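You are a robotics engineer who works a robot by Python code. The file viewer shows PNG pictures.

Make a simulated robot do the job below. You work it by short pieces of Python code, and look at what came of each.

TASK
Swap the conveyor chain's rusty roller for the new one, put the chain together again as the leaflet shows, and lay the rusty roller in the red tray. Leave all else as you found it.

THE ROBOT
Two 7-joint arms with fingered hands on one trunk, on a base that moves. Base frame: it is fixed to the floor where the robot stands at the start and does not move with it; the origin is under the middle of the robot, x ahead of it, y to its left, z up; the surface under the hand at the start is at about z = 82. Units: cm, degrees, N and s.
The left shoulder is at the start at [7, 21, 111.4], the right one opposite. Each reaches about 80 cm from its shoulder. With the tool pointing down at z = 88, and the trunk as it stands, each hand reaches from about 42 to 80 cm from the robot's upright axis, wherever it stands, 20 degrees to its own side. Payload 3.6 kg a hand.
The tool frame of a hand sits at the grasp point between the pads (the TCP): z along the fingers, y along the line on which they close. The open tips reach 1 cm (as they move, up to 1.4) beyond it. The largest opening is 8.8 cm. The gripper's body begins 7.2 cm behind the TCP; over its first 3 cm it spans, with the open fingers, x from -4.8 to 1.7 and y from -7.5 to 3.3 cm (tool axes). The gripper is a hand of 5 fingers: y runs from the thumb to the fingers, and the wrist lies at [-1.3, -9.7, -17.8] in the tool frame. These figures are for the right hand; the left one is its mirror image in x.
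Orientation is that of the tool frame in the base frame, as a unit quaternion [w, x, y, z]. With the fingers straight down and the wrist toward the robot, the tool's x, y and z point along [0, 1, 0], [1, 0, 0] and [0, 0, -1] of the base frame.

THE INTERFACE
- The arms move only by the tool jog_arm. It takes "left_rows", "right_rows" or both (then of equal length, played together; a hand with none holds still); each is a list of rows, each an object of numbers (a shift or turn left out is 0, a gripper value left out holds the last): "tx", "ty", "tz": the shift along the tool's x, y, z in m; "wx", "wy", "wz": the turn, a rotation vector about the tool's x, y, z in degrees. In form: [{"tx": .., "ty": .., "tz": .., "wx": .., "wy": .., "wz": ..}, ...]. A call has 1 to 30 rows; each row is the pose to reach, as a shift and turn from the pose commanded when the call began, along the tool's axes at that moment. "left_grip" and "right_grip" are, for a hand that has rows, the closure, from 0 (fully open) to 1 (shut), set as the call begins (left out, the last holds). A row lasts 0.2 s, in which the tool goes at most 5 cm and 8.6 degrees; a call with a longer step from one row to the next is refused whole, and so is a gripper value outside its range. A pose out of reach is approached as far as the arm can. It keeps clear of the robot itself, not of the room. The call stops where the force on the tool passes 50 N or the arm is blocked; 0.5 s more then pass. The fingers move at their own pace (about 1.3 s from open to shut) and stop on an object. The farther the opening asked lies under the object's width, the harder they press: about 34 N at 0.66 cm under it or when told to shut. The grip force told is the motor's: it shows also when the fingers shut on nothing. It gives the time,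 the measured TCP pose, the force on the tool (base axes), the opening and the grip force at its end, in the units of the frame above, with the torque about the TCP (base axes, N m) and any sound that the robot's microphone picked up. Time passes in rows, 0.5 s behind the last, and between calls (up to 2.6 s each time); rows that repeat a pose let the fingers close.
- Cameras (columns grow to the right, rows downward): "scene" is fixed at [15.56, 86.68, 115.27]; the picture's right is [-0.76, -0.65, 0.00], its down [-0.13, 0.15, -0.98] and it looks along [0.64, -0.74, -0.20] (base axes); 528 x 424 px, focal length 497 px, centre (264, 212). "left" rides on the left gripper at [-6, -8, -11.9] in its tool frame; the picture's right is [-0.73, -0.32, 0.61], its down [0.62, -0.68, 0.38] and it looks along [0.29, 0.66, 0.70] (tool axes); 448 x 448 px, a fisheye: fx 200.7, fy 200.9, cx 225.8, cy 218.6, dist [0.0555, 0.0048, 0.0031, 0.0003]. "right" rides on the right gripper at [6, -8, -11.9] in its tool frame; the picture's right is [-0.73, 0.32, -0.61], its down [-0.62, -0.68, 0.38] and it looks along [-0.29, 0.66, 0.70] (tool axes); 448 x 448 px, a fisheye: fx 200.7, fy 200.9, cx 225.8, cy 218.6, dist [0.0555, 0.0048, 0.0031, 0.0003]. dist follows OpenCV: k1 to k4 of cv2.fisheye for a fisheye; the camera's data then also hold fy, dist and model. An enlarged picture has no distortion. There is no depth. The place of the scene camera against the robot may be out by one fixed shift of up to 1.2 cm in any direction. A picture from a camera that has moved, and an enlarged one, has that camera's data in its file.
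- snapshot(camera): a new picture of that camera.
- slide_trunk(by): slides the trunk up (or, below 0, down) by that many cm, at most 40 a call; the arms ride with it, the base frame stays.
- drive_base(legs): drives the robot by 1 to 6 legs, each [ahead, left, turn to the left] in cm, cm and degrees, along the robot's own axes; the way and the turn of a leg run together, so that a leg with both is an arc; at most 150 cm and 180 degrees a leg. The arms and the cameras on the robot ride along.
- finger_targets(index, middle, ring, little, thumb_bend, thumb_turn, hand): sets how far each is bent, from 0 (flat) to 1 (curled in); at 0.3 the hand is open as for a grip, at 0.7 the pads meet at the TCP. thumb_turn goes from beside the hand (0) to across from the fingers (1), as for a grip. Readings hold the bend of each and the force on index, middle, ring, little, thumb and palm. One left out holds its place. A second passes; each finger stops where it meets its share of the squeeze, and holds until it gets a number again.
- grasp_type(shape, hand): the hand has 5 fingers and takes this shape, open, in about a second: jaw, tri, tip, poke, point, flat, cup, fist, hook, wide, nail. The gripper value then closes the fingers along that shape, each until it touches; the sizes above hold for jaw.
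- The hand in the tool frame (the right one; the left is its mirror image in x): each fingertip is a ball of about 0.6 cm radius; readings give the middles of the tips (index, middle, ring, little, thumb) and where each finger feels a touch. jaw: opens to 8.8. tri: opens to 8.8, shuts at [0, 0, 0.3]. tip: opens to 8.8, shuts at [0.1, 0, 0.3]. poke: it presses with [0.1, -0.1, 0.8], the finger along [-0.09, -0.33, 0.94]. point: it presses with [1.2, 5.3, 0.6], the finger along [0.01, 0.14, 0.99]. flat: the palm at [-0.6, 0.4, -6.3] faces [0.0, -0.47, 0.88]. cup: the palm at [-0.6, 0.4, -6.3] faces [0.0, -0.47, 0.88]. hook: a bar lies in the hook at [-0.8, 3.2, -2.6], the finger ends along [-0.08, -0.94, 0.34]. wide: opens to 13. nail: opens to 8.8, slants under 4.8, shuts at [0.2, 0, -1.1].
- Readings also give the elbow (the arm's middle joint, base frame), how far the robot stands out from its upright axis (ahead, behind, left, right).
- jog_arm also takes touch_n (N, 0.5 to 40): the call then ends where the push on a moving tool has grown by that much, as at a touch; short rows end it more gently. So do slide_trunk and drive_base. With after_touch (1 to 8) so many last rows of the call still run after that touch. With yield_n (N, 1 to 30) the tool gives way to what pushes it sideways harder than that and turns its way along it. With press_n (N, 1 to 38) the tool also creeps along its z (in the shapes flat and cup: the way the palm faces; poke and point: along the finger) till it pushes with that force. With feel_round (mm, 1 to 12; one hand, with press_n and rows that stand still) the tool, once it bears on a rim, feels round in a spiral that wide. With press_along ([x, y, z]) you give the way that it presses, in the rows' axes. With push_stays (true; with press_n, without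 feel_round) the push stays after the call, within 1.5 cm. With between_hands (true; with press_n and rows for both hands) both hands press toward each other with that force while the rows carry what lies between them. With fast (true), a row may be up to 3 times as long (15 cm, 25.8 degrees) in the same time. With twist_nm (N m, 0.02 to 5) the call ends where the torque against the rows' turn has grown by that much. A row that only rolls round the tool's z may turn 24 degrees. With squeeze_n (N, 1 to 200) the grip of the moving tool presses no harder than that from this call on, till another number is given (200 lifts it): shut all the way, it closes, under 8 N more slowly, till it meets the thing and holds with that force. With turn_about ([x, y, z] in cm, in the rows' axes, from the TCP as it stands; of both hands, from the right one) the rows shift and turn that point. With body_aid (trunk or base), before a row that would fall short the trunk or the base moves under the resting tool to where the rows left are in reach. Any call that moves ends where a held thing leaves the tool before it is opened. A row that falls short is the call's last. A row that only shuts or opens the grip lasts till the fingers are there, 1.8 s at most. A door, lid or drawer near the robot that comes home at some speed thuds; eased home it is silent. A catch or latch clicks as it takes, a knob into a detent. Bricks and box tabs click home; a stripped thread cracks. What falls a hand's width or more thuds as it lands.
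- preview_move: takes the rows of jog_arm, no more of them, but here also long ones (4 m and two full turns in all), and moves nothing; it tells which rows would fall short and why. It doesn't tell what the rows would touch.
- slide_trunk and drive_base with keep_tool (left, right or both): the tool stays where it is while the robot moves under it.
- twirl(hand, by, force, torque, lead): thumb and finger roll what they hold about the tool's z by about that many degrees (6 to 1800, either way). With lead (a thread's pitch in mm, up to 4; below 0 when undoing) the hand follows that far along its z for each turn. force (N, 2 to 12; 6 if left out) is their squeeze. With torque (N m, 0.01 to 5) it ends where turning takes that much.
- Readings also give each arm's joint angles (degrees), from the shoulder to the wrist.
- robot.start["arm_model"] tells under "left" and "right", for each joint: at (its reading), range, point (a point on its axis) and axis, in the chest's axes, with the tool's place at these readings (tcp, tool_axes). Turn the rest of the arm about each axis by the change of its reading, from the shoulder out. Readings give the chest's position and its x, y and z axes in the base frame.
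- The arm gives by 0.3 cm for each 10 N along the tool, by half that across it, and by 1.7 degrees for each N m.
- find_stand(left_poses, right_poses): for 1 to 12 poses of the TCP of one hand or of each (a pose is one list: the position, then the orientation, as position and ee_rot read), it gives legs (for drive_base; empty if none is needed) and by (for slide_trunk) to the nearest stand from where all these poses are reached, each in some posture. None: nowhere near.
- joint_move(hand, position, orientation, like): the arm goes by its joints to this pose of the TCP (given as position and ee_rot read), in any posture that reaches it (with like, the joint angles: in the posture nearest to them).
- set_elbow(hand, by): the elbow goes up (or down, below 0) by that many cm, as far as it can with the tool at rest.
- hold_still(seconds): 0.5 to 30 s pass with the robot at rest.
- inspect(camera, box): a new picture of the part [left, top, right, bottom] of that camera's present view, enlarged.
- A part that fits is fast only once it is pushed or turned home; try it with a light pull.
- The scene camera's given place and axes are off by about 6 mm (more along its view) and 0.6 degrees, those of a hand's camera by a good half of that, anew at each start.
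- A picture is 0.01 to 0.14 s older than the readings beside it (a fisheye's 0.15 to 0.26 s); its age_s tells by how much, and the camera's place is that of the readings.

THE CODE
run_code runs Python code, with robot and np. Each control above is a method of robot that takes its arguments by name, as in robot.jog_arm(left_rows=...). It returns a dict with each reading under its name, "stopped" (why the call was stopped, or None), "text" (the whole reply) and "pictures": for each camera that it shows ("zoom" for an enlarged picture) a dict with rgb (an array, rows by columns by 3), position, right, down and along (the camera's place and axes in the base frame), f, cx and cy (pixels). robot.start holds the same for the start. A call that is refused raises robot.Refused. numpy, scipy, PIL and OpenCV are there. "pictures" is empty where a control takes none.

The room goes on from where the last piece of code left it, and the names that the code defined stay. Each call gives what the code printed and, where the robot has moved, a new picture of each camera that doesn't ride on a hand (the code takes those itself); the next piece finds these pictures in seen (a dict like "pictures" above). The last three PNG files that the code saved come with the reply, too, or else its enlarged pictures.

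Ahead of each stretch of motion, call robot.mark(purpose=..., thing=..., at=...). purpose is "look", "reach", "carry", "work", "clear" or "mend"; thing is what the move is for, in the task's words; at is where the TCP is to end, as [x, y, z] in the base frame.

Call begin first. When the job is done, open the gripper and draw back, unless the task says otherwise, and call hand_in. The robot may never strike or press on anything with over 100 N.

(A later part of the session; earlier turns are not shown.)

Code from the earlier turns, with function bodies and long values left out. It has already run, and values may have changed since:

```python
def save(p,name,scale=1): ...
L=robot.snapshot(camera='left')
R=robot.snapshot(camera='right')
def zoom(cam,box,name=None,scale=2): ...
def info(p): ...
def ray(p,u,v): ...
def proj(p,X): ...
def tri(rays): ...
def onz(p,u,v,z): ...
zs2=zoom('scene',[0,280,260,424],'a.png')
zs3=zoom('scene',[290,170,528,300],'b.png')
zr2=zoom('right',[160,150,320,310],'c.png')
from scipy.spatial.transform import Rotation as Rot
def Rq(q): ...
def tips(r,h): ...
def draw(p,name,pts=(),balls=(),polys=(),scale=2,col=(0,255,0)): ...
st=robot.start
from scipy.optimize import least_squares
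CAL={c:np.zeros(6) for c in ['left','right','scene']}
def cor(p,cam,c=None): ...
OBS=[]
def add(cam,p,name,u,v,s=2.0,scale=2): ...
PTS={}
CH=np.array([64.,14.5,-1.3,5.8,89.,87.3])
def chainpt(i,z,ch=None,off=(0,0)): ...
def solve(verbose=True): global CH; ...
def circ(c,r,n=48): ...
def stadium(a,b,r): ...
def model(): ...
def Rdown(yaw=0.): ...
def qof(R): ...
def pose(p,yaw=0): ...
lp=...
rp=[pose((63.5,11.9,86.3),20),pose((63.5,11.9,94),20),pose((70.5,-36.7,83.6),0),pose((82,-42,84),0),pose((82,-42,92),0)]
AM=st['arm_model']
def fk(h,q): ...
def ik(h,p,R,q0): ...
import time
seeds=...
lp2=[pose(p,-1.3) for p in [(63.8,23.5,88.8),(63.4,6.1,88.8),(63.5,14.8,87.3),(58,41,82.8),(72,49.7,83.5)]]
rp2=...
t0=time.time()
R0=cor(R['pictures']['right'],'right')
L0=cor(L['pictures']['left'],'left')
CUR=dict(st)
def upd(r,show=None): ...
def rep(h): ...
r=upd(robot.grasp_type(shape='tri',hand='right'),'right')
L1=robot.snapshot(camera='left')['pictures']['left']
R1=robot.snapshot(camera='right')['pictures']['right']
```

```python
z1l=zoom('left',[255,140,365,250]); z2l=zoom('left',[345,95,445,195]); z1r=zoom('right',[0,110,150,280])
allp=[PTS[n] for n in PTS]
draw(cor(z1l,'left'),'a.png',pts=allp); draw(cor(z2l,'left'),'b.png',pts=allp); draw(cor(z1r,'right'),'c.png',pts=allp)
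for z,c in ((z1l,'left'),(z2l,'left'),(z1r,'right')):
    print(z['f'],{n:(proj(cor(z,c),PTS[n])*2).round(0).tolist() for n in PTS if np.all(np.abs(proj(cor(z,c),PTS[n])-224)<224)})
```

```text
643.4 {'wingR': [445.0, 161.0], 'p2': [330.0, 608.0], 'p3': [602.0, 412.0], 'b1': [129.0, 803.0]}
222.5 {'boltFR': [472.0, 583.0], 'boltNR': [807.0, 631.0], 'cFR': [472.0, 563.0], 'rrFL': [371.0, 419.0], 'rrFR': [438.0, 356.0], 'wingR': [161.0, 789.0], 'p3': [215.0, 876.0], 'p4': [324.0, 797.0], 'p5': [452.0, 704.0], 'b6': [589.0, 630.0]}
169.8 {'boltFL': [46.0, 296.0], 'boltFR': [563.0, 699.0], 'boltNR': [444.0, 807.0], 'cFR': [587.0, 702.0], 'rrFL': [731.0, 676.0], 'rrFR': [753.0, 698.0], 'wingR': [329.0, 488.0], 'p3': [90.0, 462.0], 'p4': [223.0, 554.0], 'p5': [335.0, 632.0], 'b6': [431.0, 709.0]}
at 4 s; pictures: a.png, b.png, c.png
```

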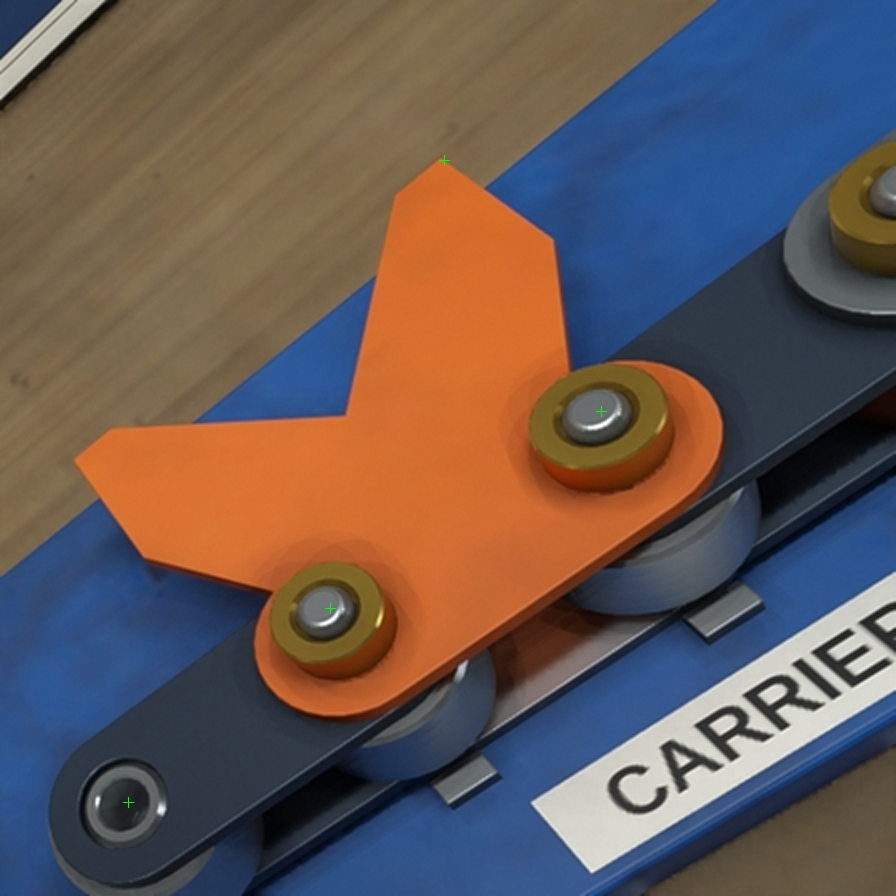

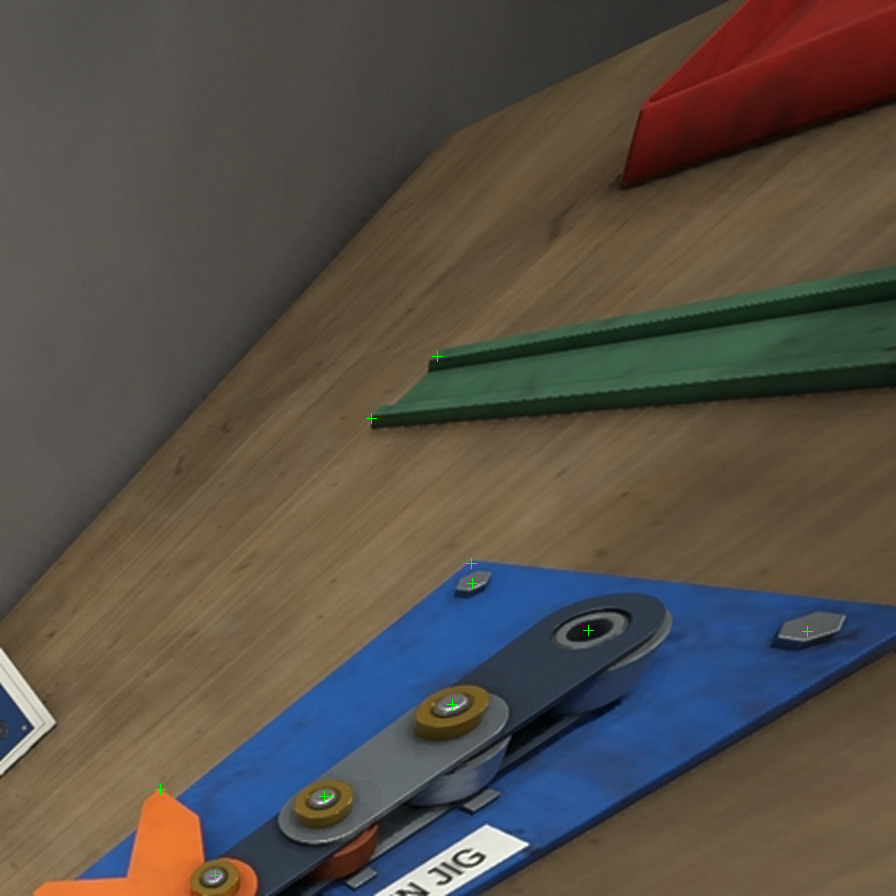

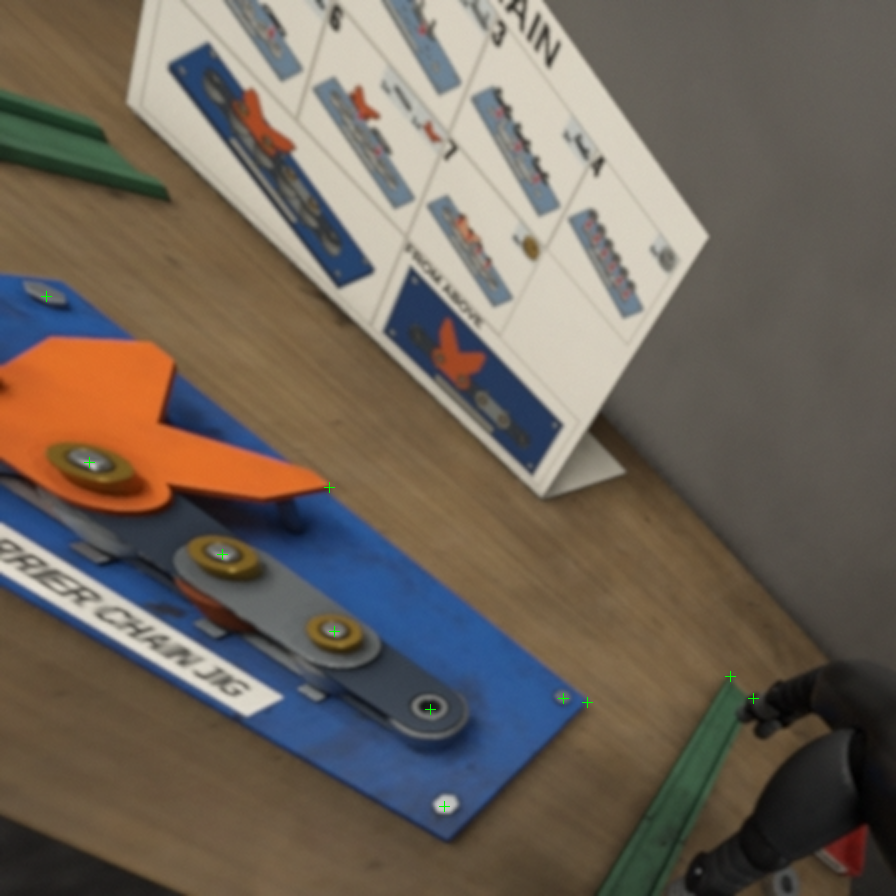

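```python
for n,u,v in [('b1',123,802),('p2',324,606),('p3',595,410),('wingR',442,159)]: add('left',z1l,n,u,v,4)
for n,u,v in [('boltFR',473,581),('boltNR',810,628),('b6',591,628),('p5',452,703),('p4',322,796),('p3',213,875),('rrFL',371,417),('cFR',470,560)]: add('left',z2l,n,u,v,2.5)
for n,u,v in [('boltFL',45,293),('p3',88,459),('p4',222,551),('p5',334,629),('b6',429,706),('boltNR',445,804),('boltFR',563,697),('wingR',329,486),('rrFL',731,675)]: add('right',z1r,n,u,v,2.5)
solve()
def tochain(X):
    a=np.radians(CH[2]); d=np.array(X)[:2]-CH[:2]
    return np.array([d@[np.cos(a),np.sin(a)],d@[-np.sin(a),np.cos(a)]])
c=cor(z1l,'left'); mid=tochain(chainpt(2.5,0))
for n,u,v in [('notch',347,415),('inR',396,195),('tipR',442,159),('elbR',554,238),('inL',111,429),('tipL',75,460),('elbL',144,557),('near edge',520,617),('endL',258,668),('endR',722,425)]:
    print(n,(tochain(onz(c,u/2,v/2,88.02))-mid).round(2))
z3l=zoom('left',[165,270,275,380]); z2r=zoom('right',[125,260,315,365]); z3s=zoom('scene',[330,185,430,250])
draw(cor(z3l,'left'),'a.png',pts=allp); draw(cor(z2r,'right'),'b.png',pts=allp); draw(cor(z3s,'scene'),'c.png')
```

```text
left [ 0.13  0.11 -0.06  0.28 -0.34  0.11]
right [-0.45  0.03 -0.37  0.21 -0.09 -0.05]
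scene [-0.33  0.24 -0.43  0.08 -0.1   0.27]
CH [63.664 14.871 -1.304  5.796 89.22  87.532]
b1 [63.99 29.36 87.53]
b6 [63.33  0.38 87.53]
boltFL [72.75 33.85 84.15]
boltFR [71.94 -4.47 84.14]
boltNL [60.36 34.08 84.13]
boltNR [59.49 -4.12 84.13]
cFR [73.6  -6.22 83.58]
p2 [63.86 23.56 89.22]
p3 [63.73 17.77 89.22]
p4 [63.6  11.97 89.22]
p5 [63.47  6.18 89.22]
rrFL [ 92.42 -18.22  83.  ]
rrFR [ 92.04 -23.01  83.11]
rrNL [ 54.52 -17.35  82.33]
wingR [71.86 15.33 88.08]
rms 0.43
sd CH [0.077 0.051 0.147 0.015 0.081 0.089]
notch [4.23 0.02]
inR [ 8.28 -4.01]
tipR [ 8.24 -5.17]
elbR [ 4.58 -5.19]
inL [8.29 4.09]
tipL [8.25 5.23]
elbL [4.56 5.26]
near edge [-1.88  0.37]
endL [0.48 4.71]
endR [-1.02 -4.31]
at 4 s; pictures: a.png, b.png, c.png
```

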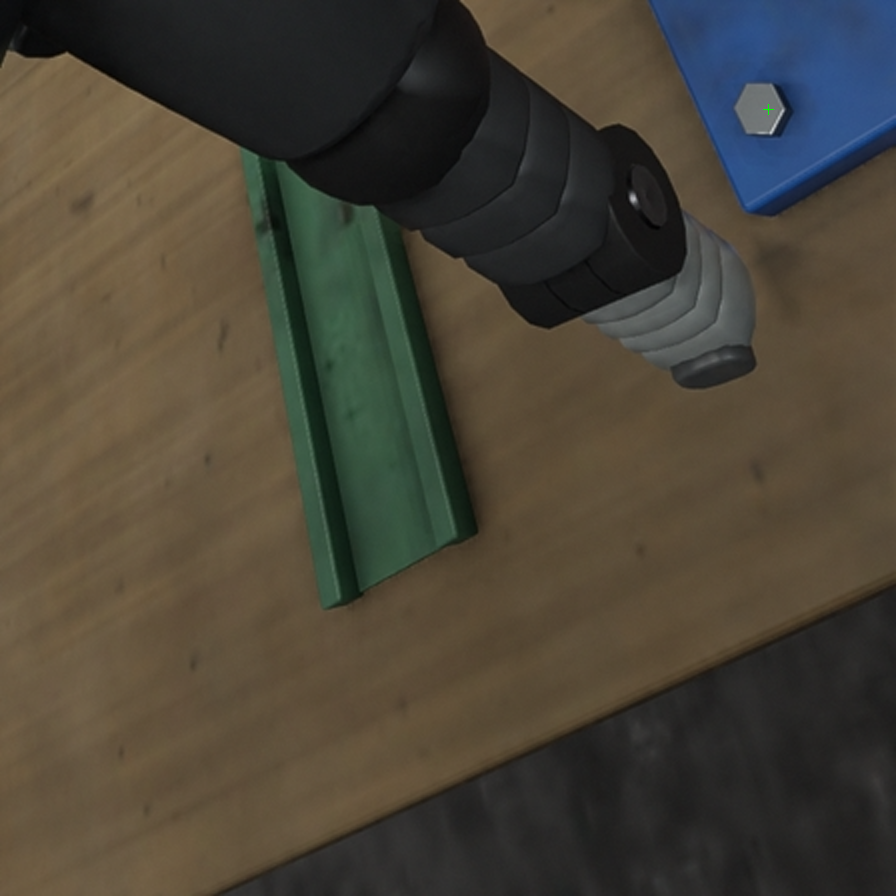

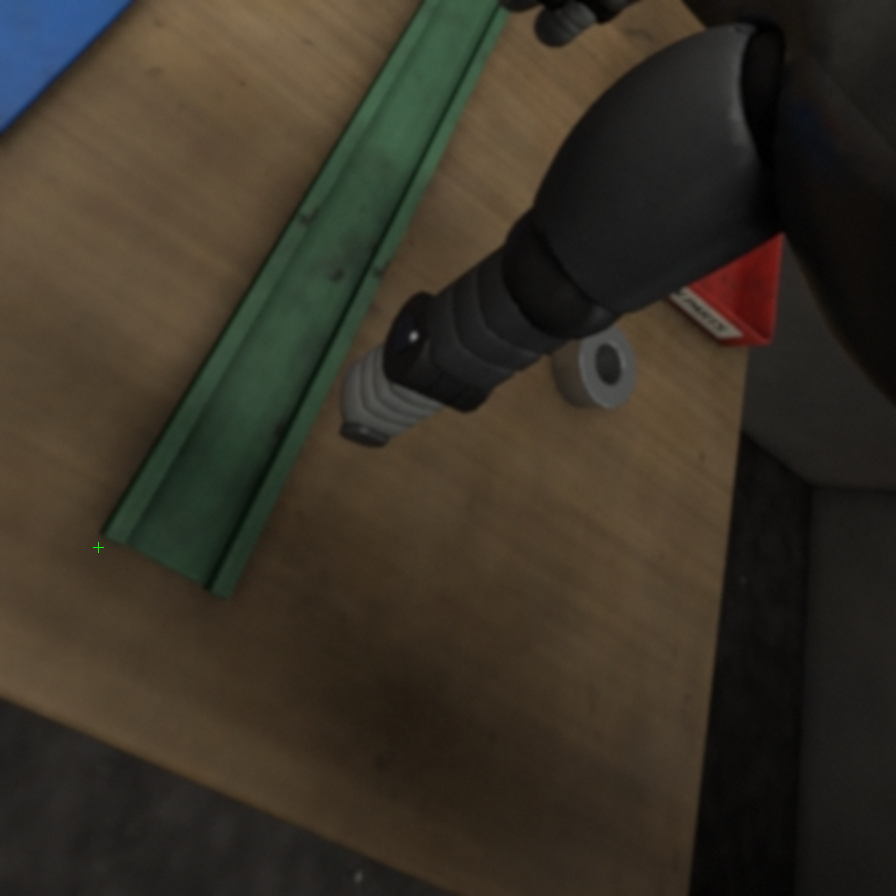

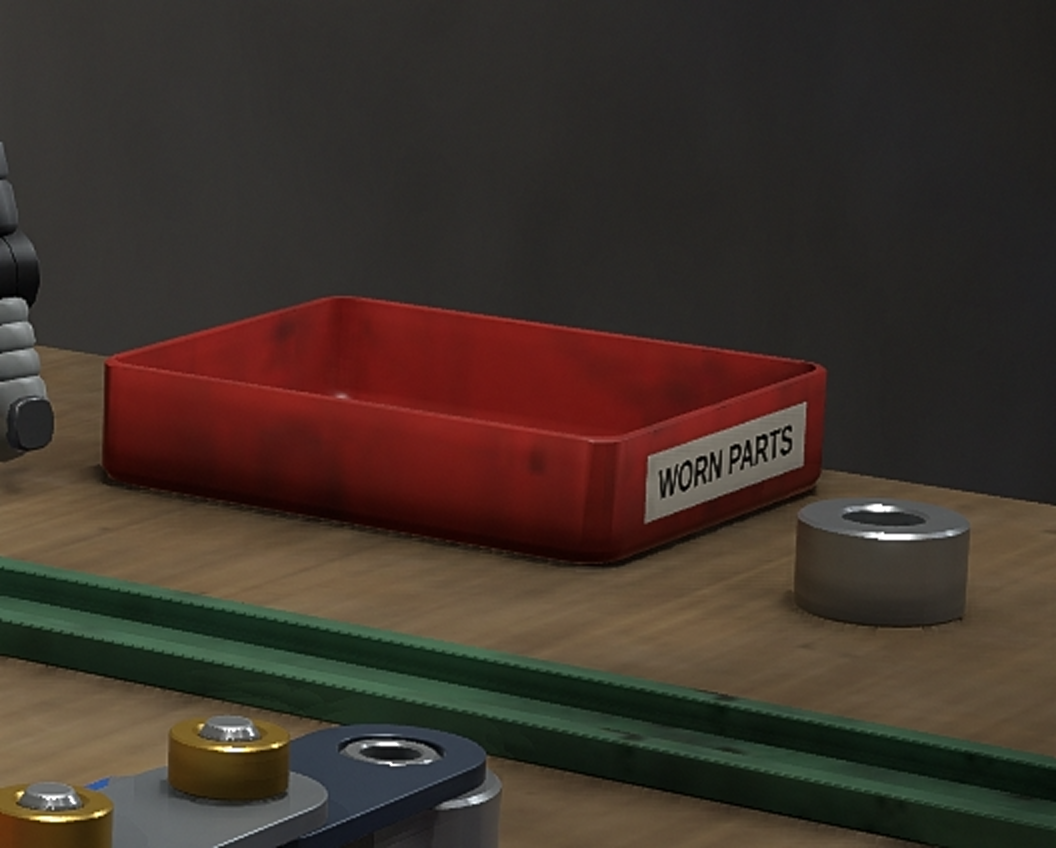

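```python
OBS=[o for o in OBS if not(isinstance(o[2],str) and o[2]=='rrNL')]; PTS.pop('rrNL')
add('left',z3l,'boltNL',760,109,4)
add('right',z2r,'newtop',608,366,3); add('scene',z3s,'newtop',884,515,3)
add('right',z2r,'rrNRtop',230,599,3); add('scene',zs3,'rrNRtop',717,508,3); add('right',zr2,'rrNRtop',228,709,3)
add('right',z2r,'rrNLbot',101,534,3); add('scene',zs3,'rrNLbot',679,543,3); add('right',zr2,'rrNLbot',107,627,3)
add('left',z3l,'lrNLtop',323,609,3); add('scene',zs2,'lrNLtop',806,715,3)
add('left',z3l,'lrNRbot',478,533,3); add('scene',zs2,'lrNRbot',932,672,3)
add('right',z2r,'trayNRtop',772,343,5); add('scene',z3s,'trayNRtop',822,366,8)
solve()
S=cor(z3s,'scene')
for n,u,v,z in [('tray NL top',608,441,85.2),('tray FL top',106,359,85.2),('tray FR top',340,296,85.2),('tray NR',822,366,85.2),('NL bottom',606,566,82),('roller bottom',880,627,82)]:
    print(n,onz(S,u/2,v/2,z).round(2))
S=cor(zs2,'scene'); print('left rail far',onz(S,259/2,407/2,83.1).round(2),onz(S,380/2,369/2,83.1).round(2))
```

```text
left [ 0.14  0.12 -0.04  0.27 -0.37  0.06]
right [-0.45  0.01 -0.43  0.19 -0.04 -0.06]
scene [-0.31  0.19 -0.52  0.05 -0.13  0.36]
CH [63.679 14.897 -1.292  5.796 89.218 87.527]
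b1 [64.01 29.38 87.53]
b6 [63.35  0.41 87.53]
boltFL [72.79 33.89 84.14]
boltFR [71.99 -4.46 84.13]
boltNL [60.38 34.12 84.12]
boltNR [59.52 -4.11 84.12]
cFR [73.67 -6.23 83.55]
lrNLtop [56.01 52.6  82.97]
lrNRbot [55.91 47.54 82.08]
newtop [ 69.69 -35.75  84.62]
p2 [63.87 23.59 89.22]
p3 [63.74 17.79 89.22]
p4 [63.61 12.   89.22]
p5 [63.48  6.21 89.22]
rrFL [ 92.55 -18.27  82.96]
rrFR [ 92.17 -23.08  83.06]
rrNLbot [ 54.63 -17.31  82.17]
rrNRtop [ 54.56 -22.5   82.69]
trayNRtop [ 76.97 -47.6   85.61]
wingR [71.88 15.36 88.08]
rms 0.46
sd CH [0.075 0.049 0.145 0.014 0.08  0.087]
tray NL top [ 77.87 -36.85  85.2 ]
tray FL top [ 93.86 -37.71  85.2 ]
tray FR top [ 93.51 -50.15  85.2 ]
tray NR [ 77.8  -49.47  85.2 ]
NL bottom [ 77.46 -36.23  82.  ]
roller bottom [ 69.19 -34.75  82.  ]
left rail far [88.75 52.01 83.1 ] [88.61 46.84 83.1 ]
at 4 s; pictures: none, as the robot has not moved
```

```python
from scipy.spatial.transform import Slerp
CMD={'left':[np.array([58.19,29.91,100.52]),Rot.from_rotvec(np.radians([0,0.16,0])).as_matrix()@Rdown(0)],
     'right':[np.array([62.30,-14.72,102.65]),Rot.from_rotvec(np.radians([-0.1,0.16,-0.08])).as_matrix()@Rdown(0)]}
YAW=-1.3
def curve(P,rad=5.):
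    P=[np.array(p,float) for p in P]; out=[P[0]]
    for i in range(1,len(P)-1):
        a,b,c=P[i-1],P[i],P[i+1]; la=np.linalg.norm(b-a); lc=np.linalg.norm(c-b)
        rr=rad[i-1] if hasattr(rad,'__len__') else rad
        ra,rc=(rr if hasattr(rr,'__len__') else (rr,rr))
        ra=min(ra,la*(0.5 if i>1 else 1)); rc=min(rc,lc*(0.5 if i<len(P)-2 else 1))
        s=b+(a-b)/la*ra; e=b+(c-b)/lc*rc
        for t in np.linspace(0,1,21): out.append((1-t)**2*s+2*t*(1-t)*b+t*t*e)
    out.append(P[-1]); out=np.array(out)
    s=np.concatenate([[0],np.cumsum(np.linalg.norm(np.diff(out,axis=0),axis=1)+1e-9)])
    return out,s
def prof(L,vmax,acc,v0=0.,v1=0.):
    s=np.linspace(0,L,400); v=np.minimum(vmax,np.minimum(np.sqrt(v0**2+2*acc*s+1e-6),np.sqrt(v1**2+2*acc*0.8*(L-s)+1e-6)))
    t=np.concatenate([[0],np.cumsum(np.diff(s)/((v[1:]+v[:-1])/2))]); return t,s
def plan(h,vias,R1=None,vmax=4.0,acc=1.0,rad=5.,n=None,turn=(0.1,0.85)):
    p0,R0=CMD[h]; R1=R0 if R1 is None else R1
    c,s=curve([p0]+list(vias),rad); t,ss=prof(max(s[-1],1e-3),vmax,acc)
    ang=np.degrees(Rot.from_matrix(R1@R0.T).magnitude())
    N=n or max(1,int(np.ceil(t[-1])),int(np.ceil(ang/4.0)))
    sk=np.interp(np.arange(1,N+1)/N*t[-1],t,ss)
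    P=np.stack([np.interp(sk,s,c[:,i]) for i in range(3)],1)
    u=np.clip((np.arange(1,N+1)/N-turn[0])/(turn[1]-turn[0]),0,1); u=u*u*(3-2*u)
    Rs=Slerp([0,1],Rot.from_matrix([R0,R1]))(u).as_matrix()
    return [(p,R_) for p,R_ in zip(P,Rs)]
def rows(h,poses):
    p0,R0=CMD[h]; out=[]
    for p,R_ in poses:
        d=R0.T@(p-p0)/100; w=np.degrees(Rot.from_matrix(R0.T@R_).as_rotvec())
        out.append(dict(tx=float(d[0]),ty=float(d[1]),tz=float(d[2]),wx=float(w[0]),wy=float(w[1]),wz=float(w[2])))
    return out
LOG=[]
def play(left=None,right=None,lg=None,rg=None,show=True,**kw):
    a={}; pl={h:p for h,p in (('left',left),('right',right)) if p is not None}
    N=max(len(p) for p in pl.values())
    for h,p in pl.items():
        p=list(p)+[p[-1]]*(N-len(p)); a[h+'_rows']=rows(h,p)
    if lg is not None: a['left_grip']=float(lg)
    if rg is not None: a['right_grip']=float(rg)
    r=upd(robot.jog_arm(**a,**kw)); LOG.append(r['text'])
    for h,p in pl.items():
        mp=np.array(CUR[h+'_position'])
        if r.get('stopped') or 'press_n' in kw or 'yield_n' in kw or np.linalg.norm(mp-p[-1][0])>0.8:
            print('  resync',h,'wanted',p[-1][0].round(2))
            if 'touch_n' in kw and np.linalg.norm(mp[:2]-p[-1][0][:2])<0.3: CMD[h]=[np.array([p[-1][0][0],p[-1][0][1],mp[2]]),p[-1][1]]
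            else: CMD[h]=[mp,Rq(CUR[h+'_ee_rot'])]
        else: CMD[h]=[p[-1][0].copy(),p[-1][1]]
        if show: rep(h); print('   meas-cmd',(mp-CMD[h][0]).round(2))
    return r
def prev(left=None,right=None):
    a={}; pl={h:p for h,p in (('left',left),('right',right)) if p is not None}
    N=max(len(p) for p in pl.values())
    for h,p in pl.items(): a[h+'_rows']=rows(h,list(p)+[p[-1]]*(N-len(p)))
    print(N,robot.preview_move(**a)['text'])
def gv(w): return 1-w/8.7
def hold(h,n=1): return [(CMD[h][0].copy(),CMD[h][1])]*n
def mark(pu,th,at): robot.mark(purpose=pu,thing=th,at=[float(round(x,1)) for x in at])
tgt=chainpt(2,91.8)
pl=plan('left',[tgt+[0,0,3.5],tgt],Rdown(YAW),rad=3.5)
prev(left=pl)
mark('reach','brass collar of the chain',chainpt(2,89.3))
r=play(left=pl,lg=gv(3.6)); print(r['text'][-600:])
zh=zoom('left',[200,190,300,290]); draw(cor(zh,'left'),'a.png',pts=[chainpt(2,CH[4])],balls=[(t,0.6) for t in tips(CUR,'left')[[0,1,4]]],polys=[circ(chainpt(2,89.03),1.09)])
zs_=zoom('scene',[255,215,345,287]); draw(cor(zs_,'scene'),'b.png',pts=[chainpt(2,CH[4])],balls=[(t,0.6) for t in tips(CUR,'left')[[0,1,4]]])
save(robot.snapshot(camera='left')['pictures']['left'],'c.png',2)
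```

```text
8 every row is in reach
left fingertips at the last pose, as now bent (base frame): [[68.6, 22.7, 91.7], [68.8, 24.1, 91.6], [63.2, 25.6, 96.5], [63.1, 26.6, 97.0], [58.8, 23.6, 91.8]]
t=6.7 left pos [63.73, 23.42, 91.85] rot [ 0.    0.   -1.21] F [-0.3, 0.2, 0.4] M [-0.01, 0.01, 0.03] w 3.69 g 0.0 ff [0.0, 0.0, 0.1, 0.0, 0.1, 0.1]
   tips [[-0.65, 2.43, 0.25], [0.61, 2.41, 0.35], [2.07, -0.55, -4.59], [3.05, -0.71, -5.17], [0.05, -2.46, 0.21]] q [-44.6, 129.6, 30.6, 122.9, 59.6, -43.5, 81.6]
   meas-cmd [-0.14 -0.17  0.05]
96, 0.3, 0.97]
right_finger forces: [0.0, 0.0, 0.0, 0.0, 0.0, 0.0]
right_fingertips: [[0.69, 4.87, 0.28], [-0.74, 5.01, 0.26], [-2.06, -0.62, -4.57], [-3.11, -0.79, -5.21], [-0.01, -5.03, 0.12]]
right_joint angles: [110.3, 50.4, -95.1, 122.8, 71.0, -81.0, 74.5]
right_elbow: [41.04, -43.03, 118.72]
left joints allow a turn about the tool's z of: [20.0, -60.0]
trunk travel left (down, up): [-65.0, 29.0]
robot x, y, heading: [13.46, -0.12, -0.1]
stands out: [55.9, 26.7, 51.5, 49.2]
chest position: [13.69, -0.01, 111.36]
chest axes: [[1.0, 0.0, -0.0026], [0.0, 1.0, -0.0002], [0.0026, 0.0002, 1.0]]
at 7 s; pictures: scene, a.png, b.png, c.png
```

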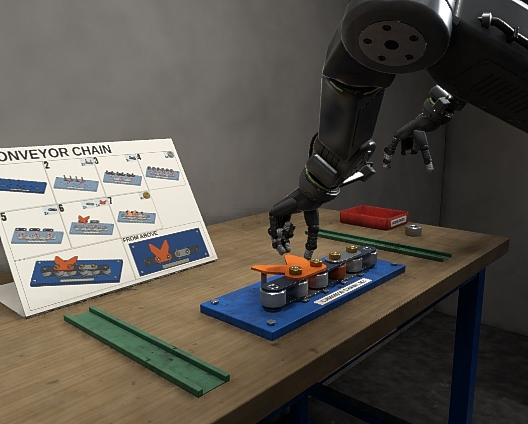

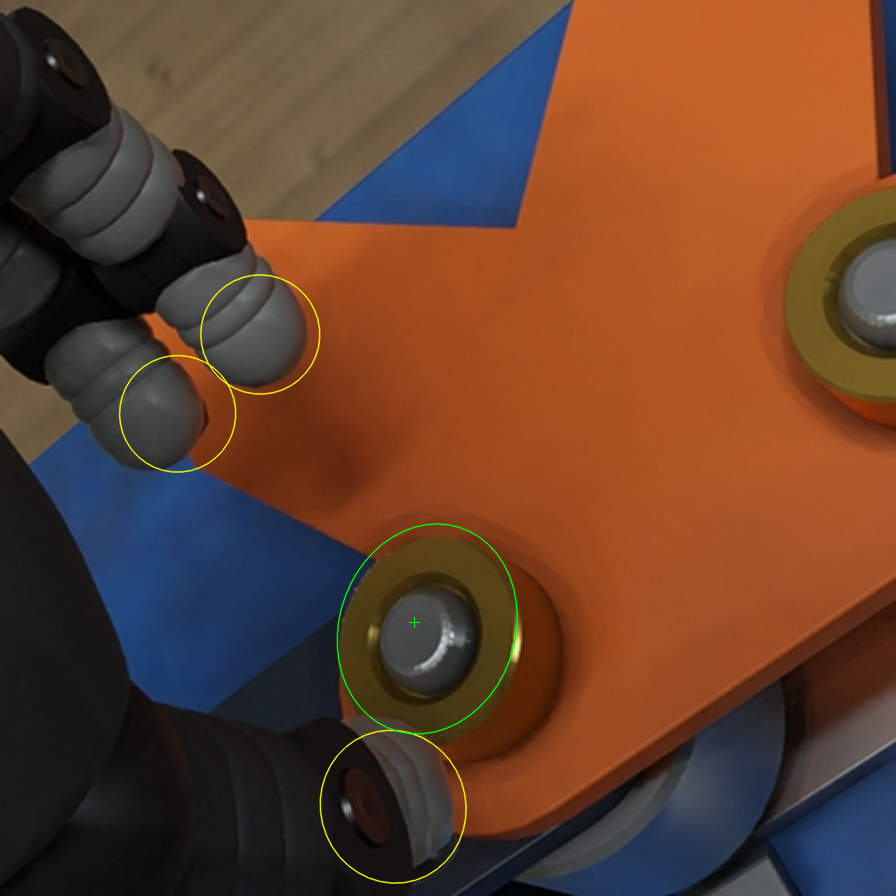

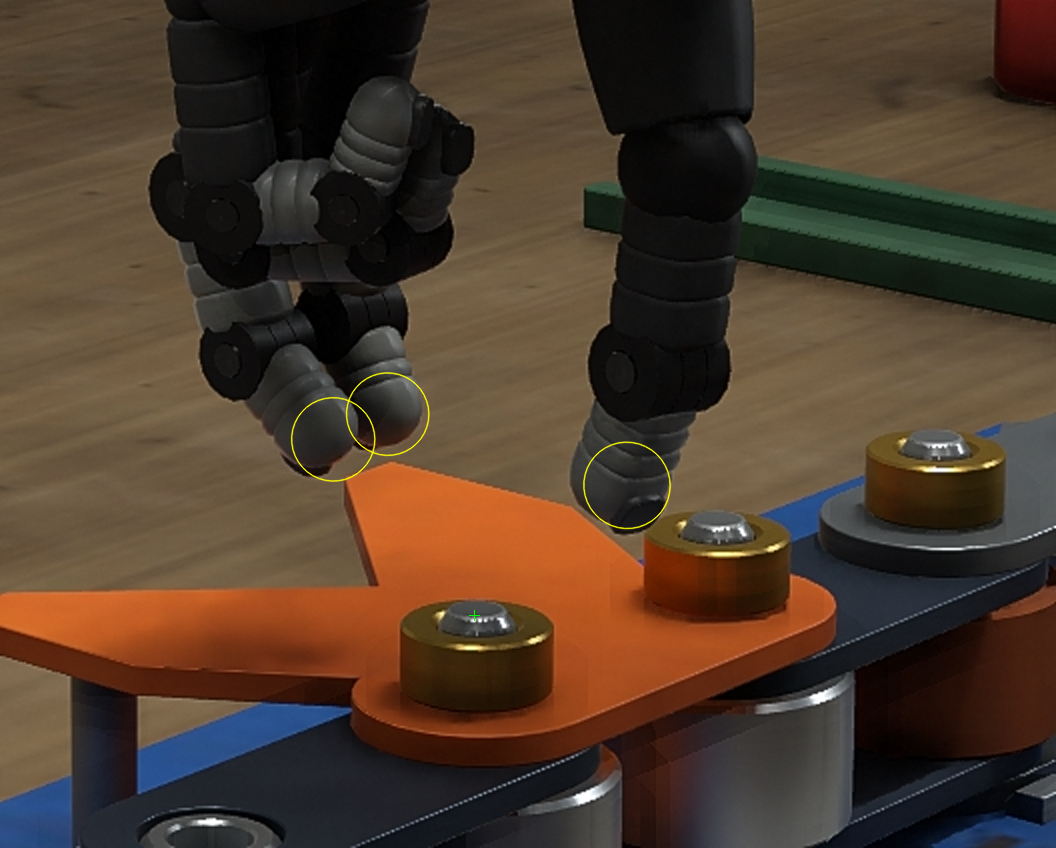

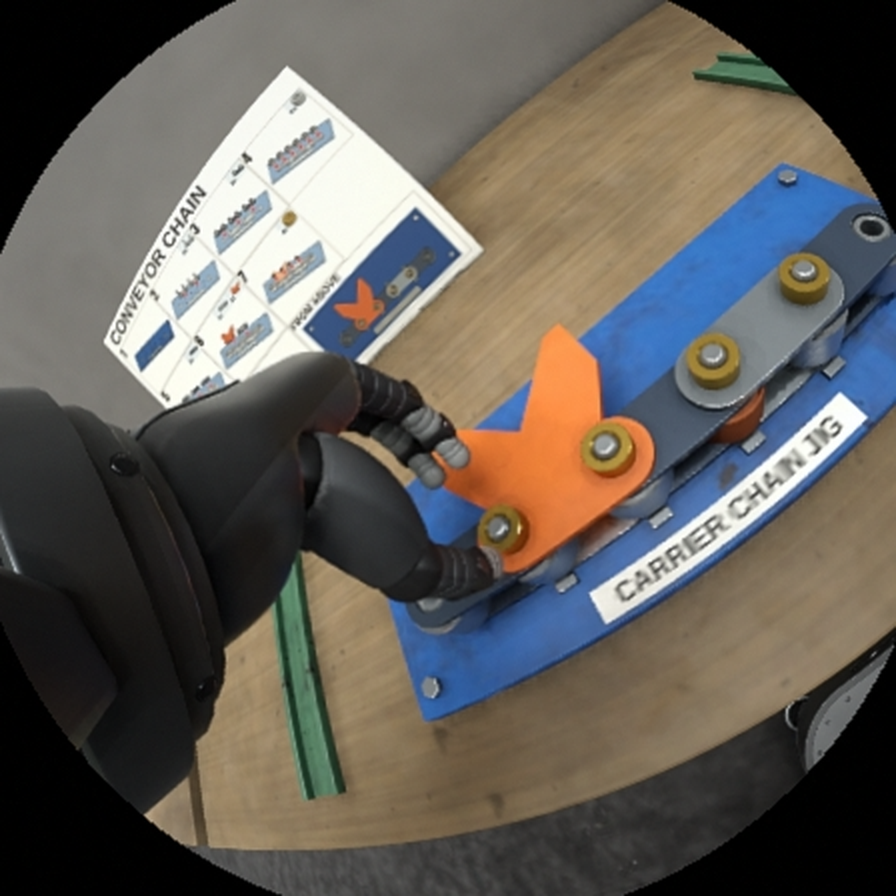

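```python
TIPV={} # id(obs index)->view key of hand for scene tip observations
def vkey(cam,p): return (cam,tuple(np.round(p['position'],2)))
DV={}
def solve(verbose=True):
    global CH
    names=sorted({o[2] for o in OBS if isinstance(o[2],str)}-{'p2','p3','p4','p5','b1','b6'})
    for n in names:
        if n not in PTS:
            PTS[n]=tri([ray(o[1],o[3],o[4]) for o in OBS if isinstance(o[2],str) and o[2]==n])[0]
    cams=['left','right','scene']
    views=sorted({vkey(o[0],o[1]) for o in OBS if o[0]!='scene'}|set(TIPV.values()))
    x0=np.concatenate([CAL[c] for c in cams]+[CH]+[PTS[n] for n in names]+[DV.get(v,np.zeros(6)) for v in views])
    k0=24+3*len(names)
    def un(x):
        cal={c:x[6*i:6*i+6] for i,c in enumerate(cams)}; ch=x[18:24]
        P={n:x[24+3*i:27+3*i] for i,n in enumerate(names)}
        for i in (2,3,4,5): P['p%d'%i]=chainpt(i,ch[4],ch)
        for i in (1,6): P['b%d'%i]=chainpt(i,ch[5],ch)
        return cal,ch,P,{v:x[k0+6*i:k0+6*i+6] for i,v in enumerate(views)}
    Ms=[]
    for o in OBS:
        p=o[1]; M=np.stack([p['right'],p['down'],p['along']],1).astype(float); U,_,Vt=np.linalg.svd(M); Ms.append(U@Vt)
    Ms=np.array(Ms); POS=np.array([o[1]['position'] for o in OBS]); FF=np.array([o[1]['f'] for o in OBS]); CC=np.array([[o[1]['cx'],o[1]['cy']] for o in OBS])
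    UV=np.array([[o[3],o[4]] for o in OBS]); SG=np.array([o[5] for o in OBS]); CI=np.array([cams.index(o[0]) for o in OBS])
    VI=np.array([views.index(TIPV[i]) if i in TIPV else (views.index(vkey(o[0],o[1])) if (o[0]!='scene' and isinstance(o[2],str)) else -1) for i,o in enumerate(OBS)])
    SGN=np.array([1. if i in TIPV else -1. for i in range(len(OBS))]); VP=np.array([v[1] for v in views]+[[0,0,0]])
    def res(x):
        cal,ch,P,dv=un(x); out=[]
        X=np.array([P[o[2]] if isinstance(o[2],str) else o[2] for o in OBS])
        D=np.vstack([x[k0:].reshape(-1,6),np.zeros(6)])[VI]
        X=X+SGN[:,None]*(D[:,:3]+np.cross(np.radians(D[:,3:]),X-VP[VI]))
        C=x[:18].reshape(3,6); RC=Rot.from_rotvec(np.radians(C[:,3:])).as_matrix()
        c=np.einsum('nij,ni->nj',Ms,X-POS)-C[CI,:3]; c=np.einsum('nij,ni->nj',RC[CI],c)
        out.append(((CC+FF[:,None]*c[:,:2]/c[:,2:]-UV)/SG[:,None]).ravel())
        for c in cams: out.append(cal[c]/(np.array([.6,.6,.9,.5,.5,.5]) if c=='scene' else np.array([.25,.25,.3,.3,.3,.3])))
        b=[P[n][2] for n in names if n.startswith('bolt')]; out.append((np.array(b)-np.mean(b))/0.03)
        out.append((x[k0:].reshape(-1,6)/[.07,.07,.07,.08,.08,.08]).ravel())
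        return np.concatenate(out)
    s=least_squares(res,x0,loss='soft_l1',f_scale=2)
    cal,CH,P,dv=un(s.x); CAL.update(cal); PTS.update(P); DV.update(dv)
    if verbose:
        for c in cams: print(c,CAL[c].round(2))
        print('CH',CH.round(3))
        for v in views[-8:] if verbose==1 else views: print(v[0],np.array(v[1]),DV[v].round(2))
        r=s.fun[:2*len(OBS)].reshape(-1,2); print('rms',np.sqrt((r**2).mean()).round(2))
        for o,e in zip(OBS,r):
            if np.abs(e).max()>2.5: print('out',o[0],o[2],e.round(1))
        C=np.linalg.inv(s.jac.T@s.jac); print('sd CH',np.sqrt(np.diag(C))[18:24].round(3))
T=tips(CUR,'left')
add('left',zh,T[0],253,331,7); add('left',zh,T[1],147,414,7)
add('left',zh,'p2',413,632,3)
for t,q in zip(T[[0,1,4]],[(382,406),(318,427),(619,482)]):
    TIPV[len(OBS)]=vkey('left',zh); add('scene',zs_,t,*q,5)
add('scene',zs_,'p2',477,610,2); add('scene',zs_,'p3',718,519,2); add('scene',zs_,'p4',936,438,2)
zh2=zoom('left',[280,110,420,250]); draw(cor(zh2,'left'),'a.png',pts=[PTS[n] for n in PTS])
print({n:(proj(cor(zh2,'left'),PTS[n])*2).round(0).tolist() for n in PTS if np.all(np.abs(proj(cor(zh2,'left'),PTS[n])-224)<224)})
solve()
```

```text
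{'p3': [86.0, 686.0], 'p4': [347.0, 493.0], 'p5': [681.0, 246.0]}
left [ 0.17  0.06 -0.1   0.07 -0.24  0.1 ]
right [-0.41 -0.08 -0.46 -0.1  -0.22 -0.18]
scene [-0.4   0.16 -0.17 -0.04  0.01  0.13]
CH [63.523 14.863 -1.249  5.784 89.261 87.537]
left [ 36.92  23.88 112.48] [-0.02  0.01  0.04  0.01 -0.02 -0.01]
left [ 50.21  23.96 112.66] [-0.01 -0.01 -0.07  0.01  0.02  0.01]
left [ 55.67  17.74 103.97] [ 0.01 -0.03  0.02 -0.01 -0.01 -0.01]
right [ 41.08  -8.82 114.65] [ 0.02  0.03  0.04  0.01 -0.02  0.02]
right [ 54.45  -8.72 114.67] [-0.05 -0.03 -0.   -0.02  0.04 -0.02]
rms 0.5
out left [66.15238982 23.97877325 91.5       ] [ 3.5 -0.1]
sd CH [0.064 0.053 0.151 0.016 0.063 0.076]
at 7 s; pictures: a.png
```

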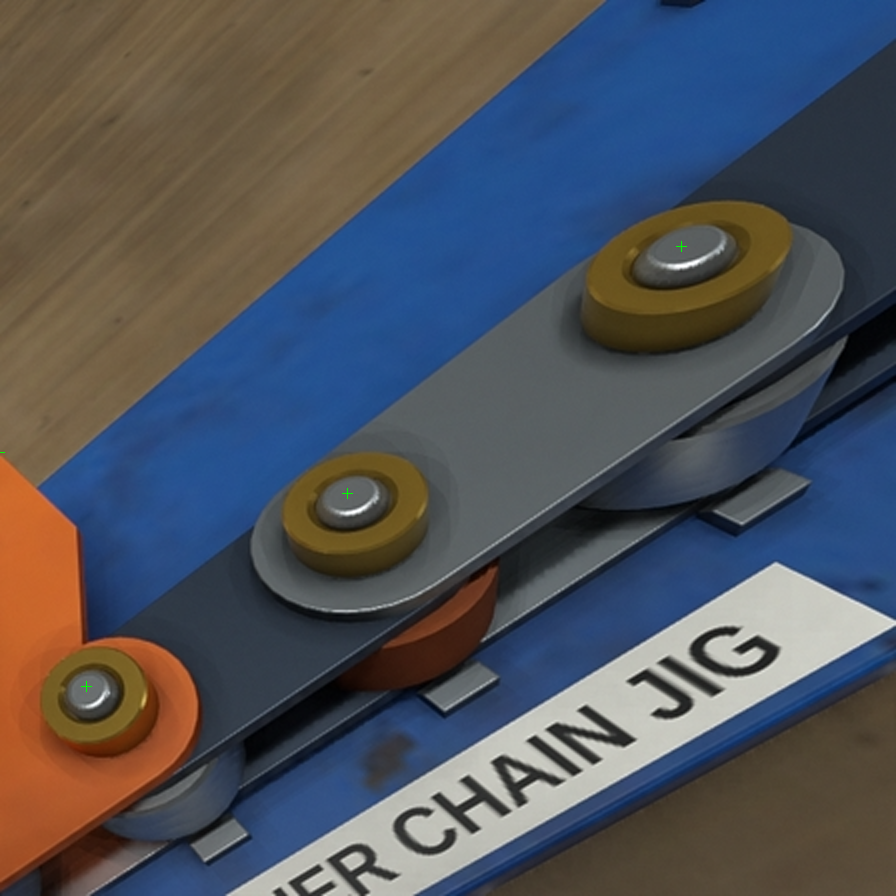

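```python
add('left',zh2,'p3',88,690,2); add('left',zh2,'p4',351,497,2.5); add('left',zh2,'p5',689,248,4)
solve()
def truepos(h,p):  # best estimate of the hand's place at view p
    return np.array(CUR[h+'_position'])+DV[vkey(h,p)][:3]
tp=truepos('left',zh); print(tp, CMD['left'][0])
CMD['left'][0]=0.75*tp+0.25*CMD['left'][0]
def line(h,xy,zs,R_=None,nxy=3):
    p0,R0=CMD[h]; R_=R0 if R_ is None else R_; out=[]
    for i,z in enumerate(zs):
        u=min(1,(i+1)/nxy); out.append((np.array([*(p0[:2]+(np.array(xy[:2])-p0[:2])*u),z]),Slerp([0,1],Rot.from_matrix([R0,R_]))(u).as_matrix()))
    return out
g=chainpt(2,0,off=(-0.05,0)); print(g)
mark('reach','brass collar of the chain',[g[0],g[1],89.1])
r=play(left=line('left',g,[91.4,90.9,90.4,89.95,89.6,89.4,89.3,89.2,89.1,89.0,88.9,88.8]),touch_n=2)
print(r['text'][:300])
zs_=zoom('scene',[262,240,332,296]); draw(cor(zs_,'scene'),'b.png',balls=[(t,0.6) for t in tips(CUR,'left')[[0,1,4]]])
zh=zoom('left',[200,200,290,290]); draw(cor(zh,'left'),'a.png',pts=[chainpt(2,CH[4])],balls=[(t,0.6) for t in tips(CUR,'left')[[0,1,4]]],polys=[circ(chainpt(2,89.06),1.09)])
```

```text
left [ 0.17  0.08 -0.04  0.11 -0.23  0.09]
right [-0.42 -0.08 -0.46 -0.11 -0.2  -0.18]
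scene [-0.41  0.15 -0.2  -0.05  0.    0.14]
CH [63.535 14.864 -1.271  5.785 89.253 87.524]
left [ 36.92  23.88 112.48] [-0.03  0.01  0.06  0.   -0.02 -0.02]
left [ 50.21  23.96 112.66] [-0.02 -0.02 -0.05  0.    0.02  0.01]
left [ 55.67  17.74 103.97] [ 0.02 -0.02  0.01 -0.   -0.01  0.  ]
right [ 41.08  -8.82 114.65] [ 0.02  0.03  0.04  0.01 -0.02  0.02]
right [ 54.45  -8.72 114.67] [-0.05 -0.03 -0.   -0.02  0.04 -0.01]
rms 0.5
out left [66.15238982 23.97877325 91.5       ] [ 3.5 -0.1]
sd CH [0.062 0.053 0.144 0.016 0.062 0.075]
[63.74852176 23.40093155 91.85559674] [63.87457168 23.58796559 91.8       ]
[63.67739451 23.53993312  0.        ]
STOPPED: stopped in row 12 (left hand): the force on the tool changed by as much as was asked; the commanded pose now lies on the row's line, as far along as the tool got
  resync left wanted [63.68 23.54 88.8 ]
t=9.9 left pos [63.64, 23.62, 89.04] rot [ 0.    0.   -1.21] F [0.0, -0.9, 0.1] M [0.01, 0.01, 0.02] w 3.7 g 0.1 ff [0.0, 0.0, 0.0, 0.0, 0.0, 0.0]
   tips [[-0.65, 2.43, 0.25], [0.61, 2.41, 0.35], [2.07, -0.55, -4.59], [3.05, -0.71, -5.17], [0.05, -2.46, 0.21]] q [-50.0, 129.4, 31.0, 122.3, 52.6, -42.9, 86.2]
   meas-cmd [-0.04  0.08  0.  ]
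time: 9.9
left_position: [63.64, 23.62, 89.04]
left_ee_rot: [0.0, 0.715, 0.7, 0.0]
left_contact_force: [0.0, -0.9, 0.1]
left_moment: [0.01, 0.01, 0.02]
left_gripper_width: 3.7
left_grasp_force: 0.1
left_shape: tri
left_bend: [0.54, 0.54, 0.95, 0.96, 0.53, 1.0]
left_finger forces: [0.0, 0.0, 0.0, 0.0
at 10 s; pictures: scene, b.png, a.png
```

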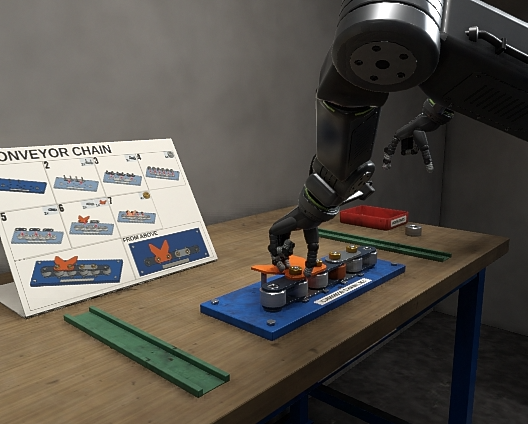

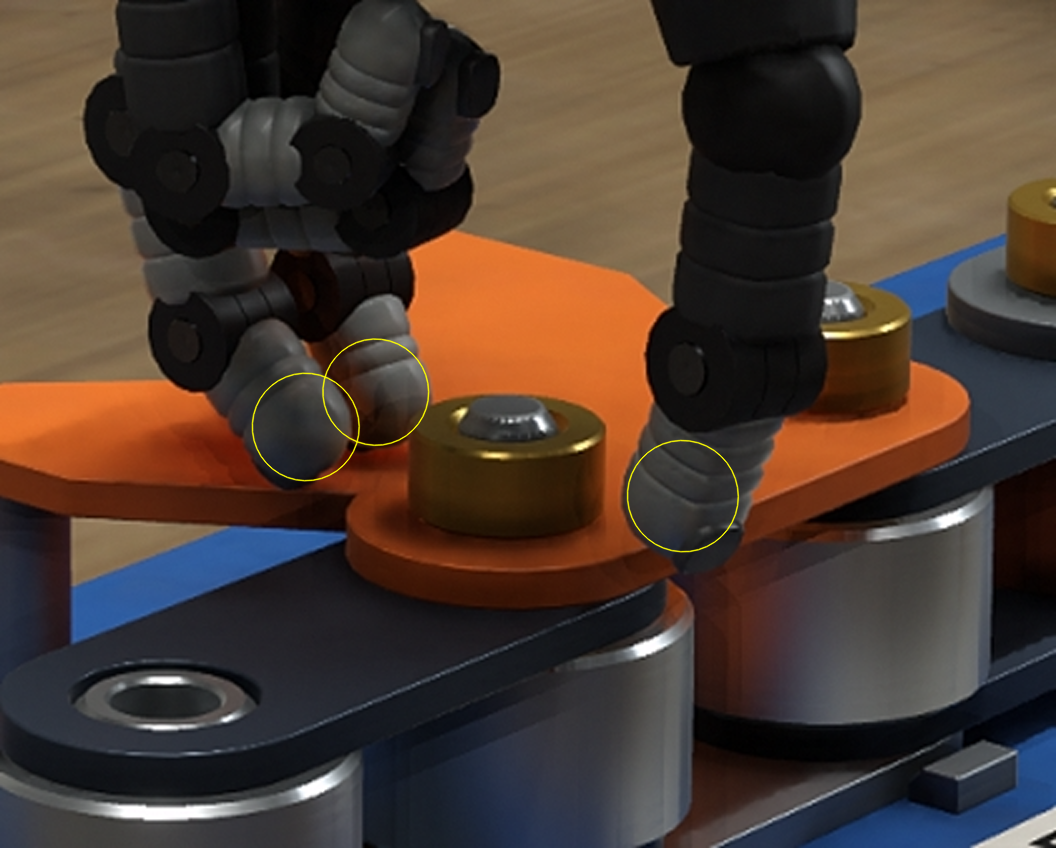

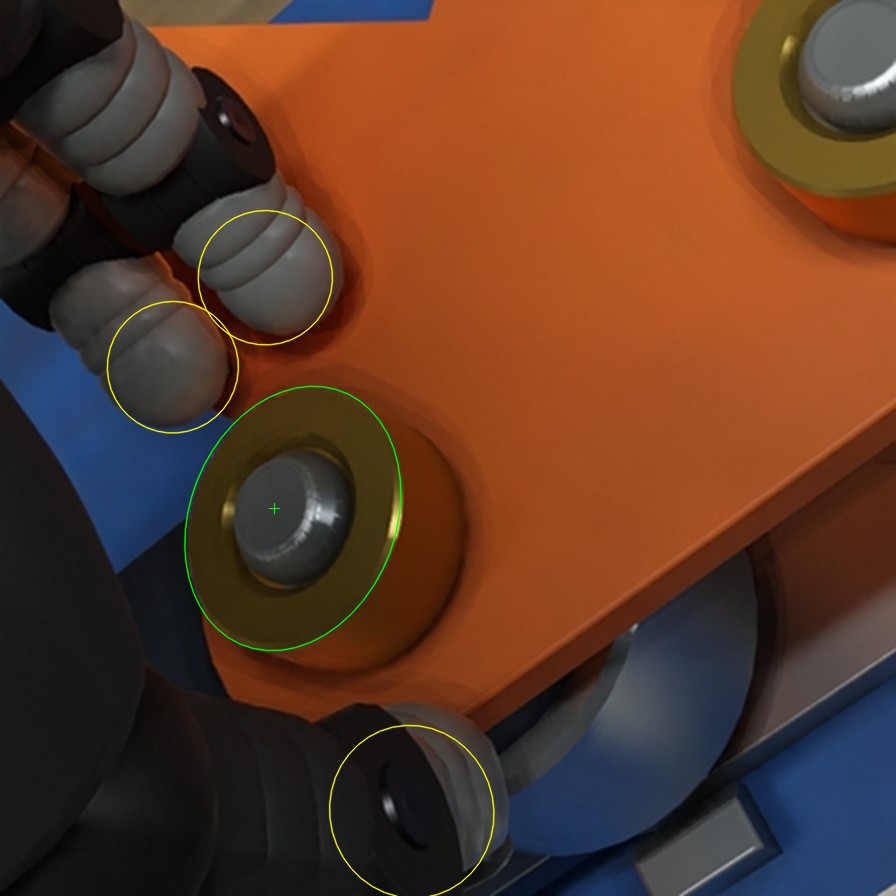

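```python
mark('work','brass collar of the chain',chainpt(2,89.6))
p,R_=CMD['left']
r=play(left=[(p+[0,0,0.03],R_)]*4,lg=1,squeeze_n=18)
zh=zoom('left',[200,200,290,290]); draw(cor(zh,'left'),'a.png',pts=[chainpt(2,CH[4])],balls=[(t,0.6) for t in tips(CUR,'left')[[0,1,4]]],polys=[circ(chainpt(2,89.06),1.09)])
zg2=zh; CURg2=dict(CUR)
zs0=zoom('scene',[255,235,343,306]); save(zs0,'b.png',2)
```

```text
t=12.3 left pos [63.62, 23.64, 89.02] rot [ 0.08  0.08 -1.3 ] F [-1.2, 1.2, -0.5] M [0.01, 0.0, -0.06] w 1.56 g 12.7 ff [5.2, 4.8, 0.1, 0.0, 11.8, 0.0]
   tips [[-0.69, 1.22, 0.32], [0.84, 1.28, 0.31], [2.05, -0.62, -5.3], [3.11, -0.62, -5.84], [0.12, -1.39, 0.18]] q [-50.0, 129.4, 31.0, 122.3, 52.6, -42.9, 86.1]
   meas-cmd [-0.06  0.1  -0.05]
at 12 s; pictures: scene, a.png, b.png
```

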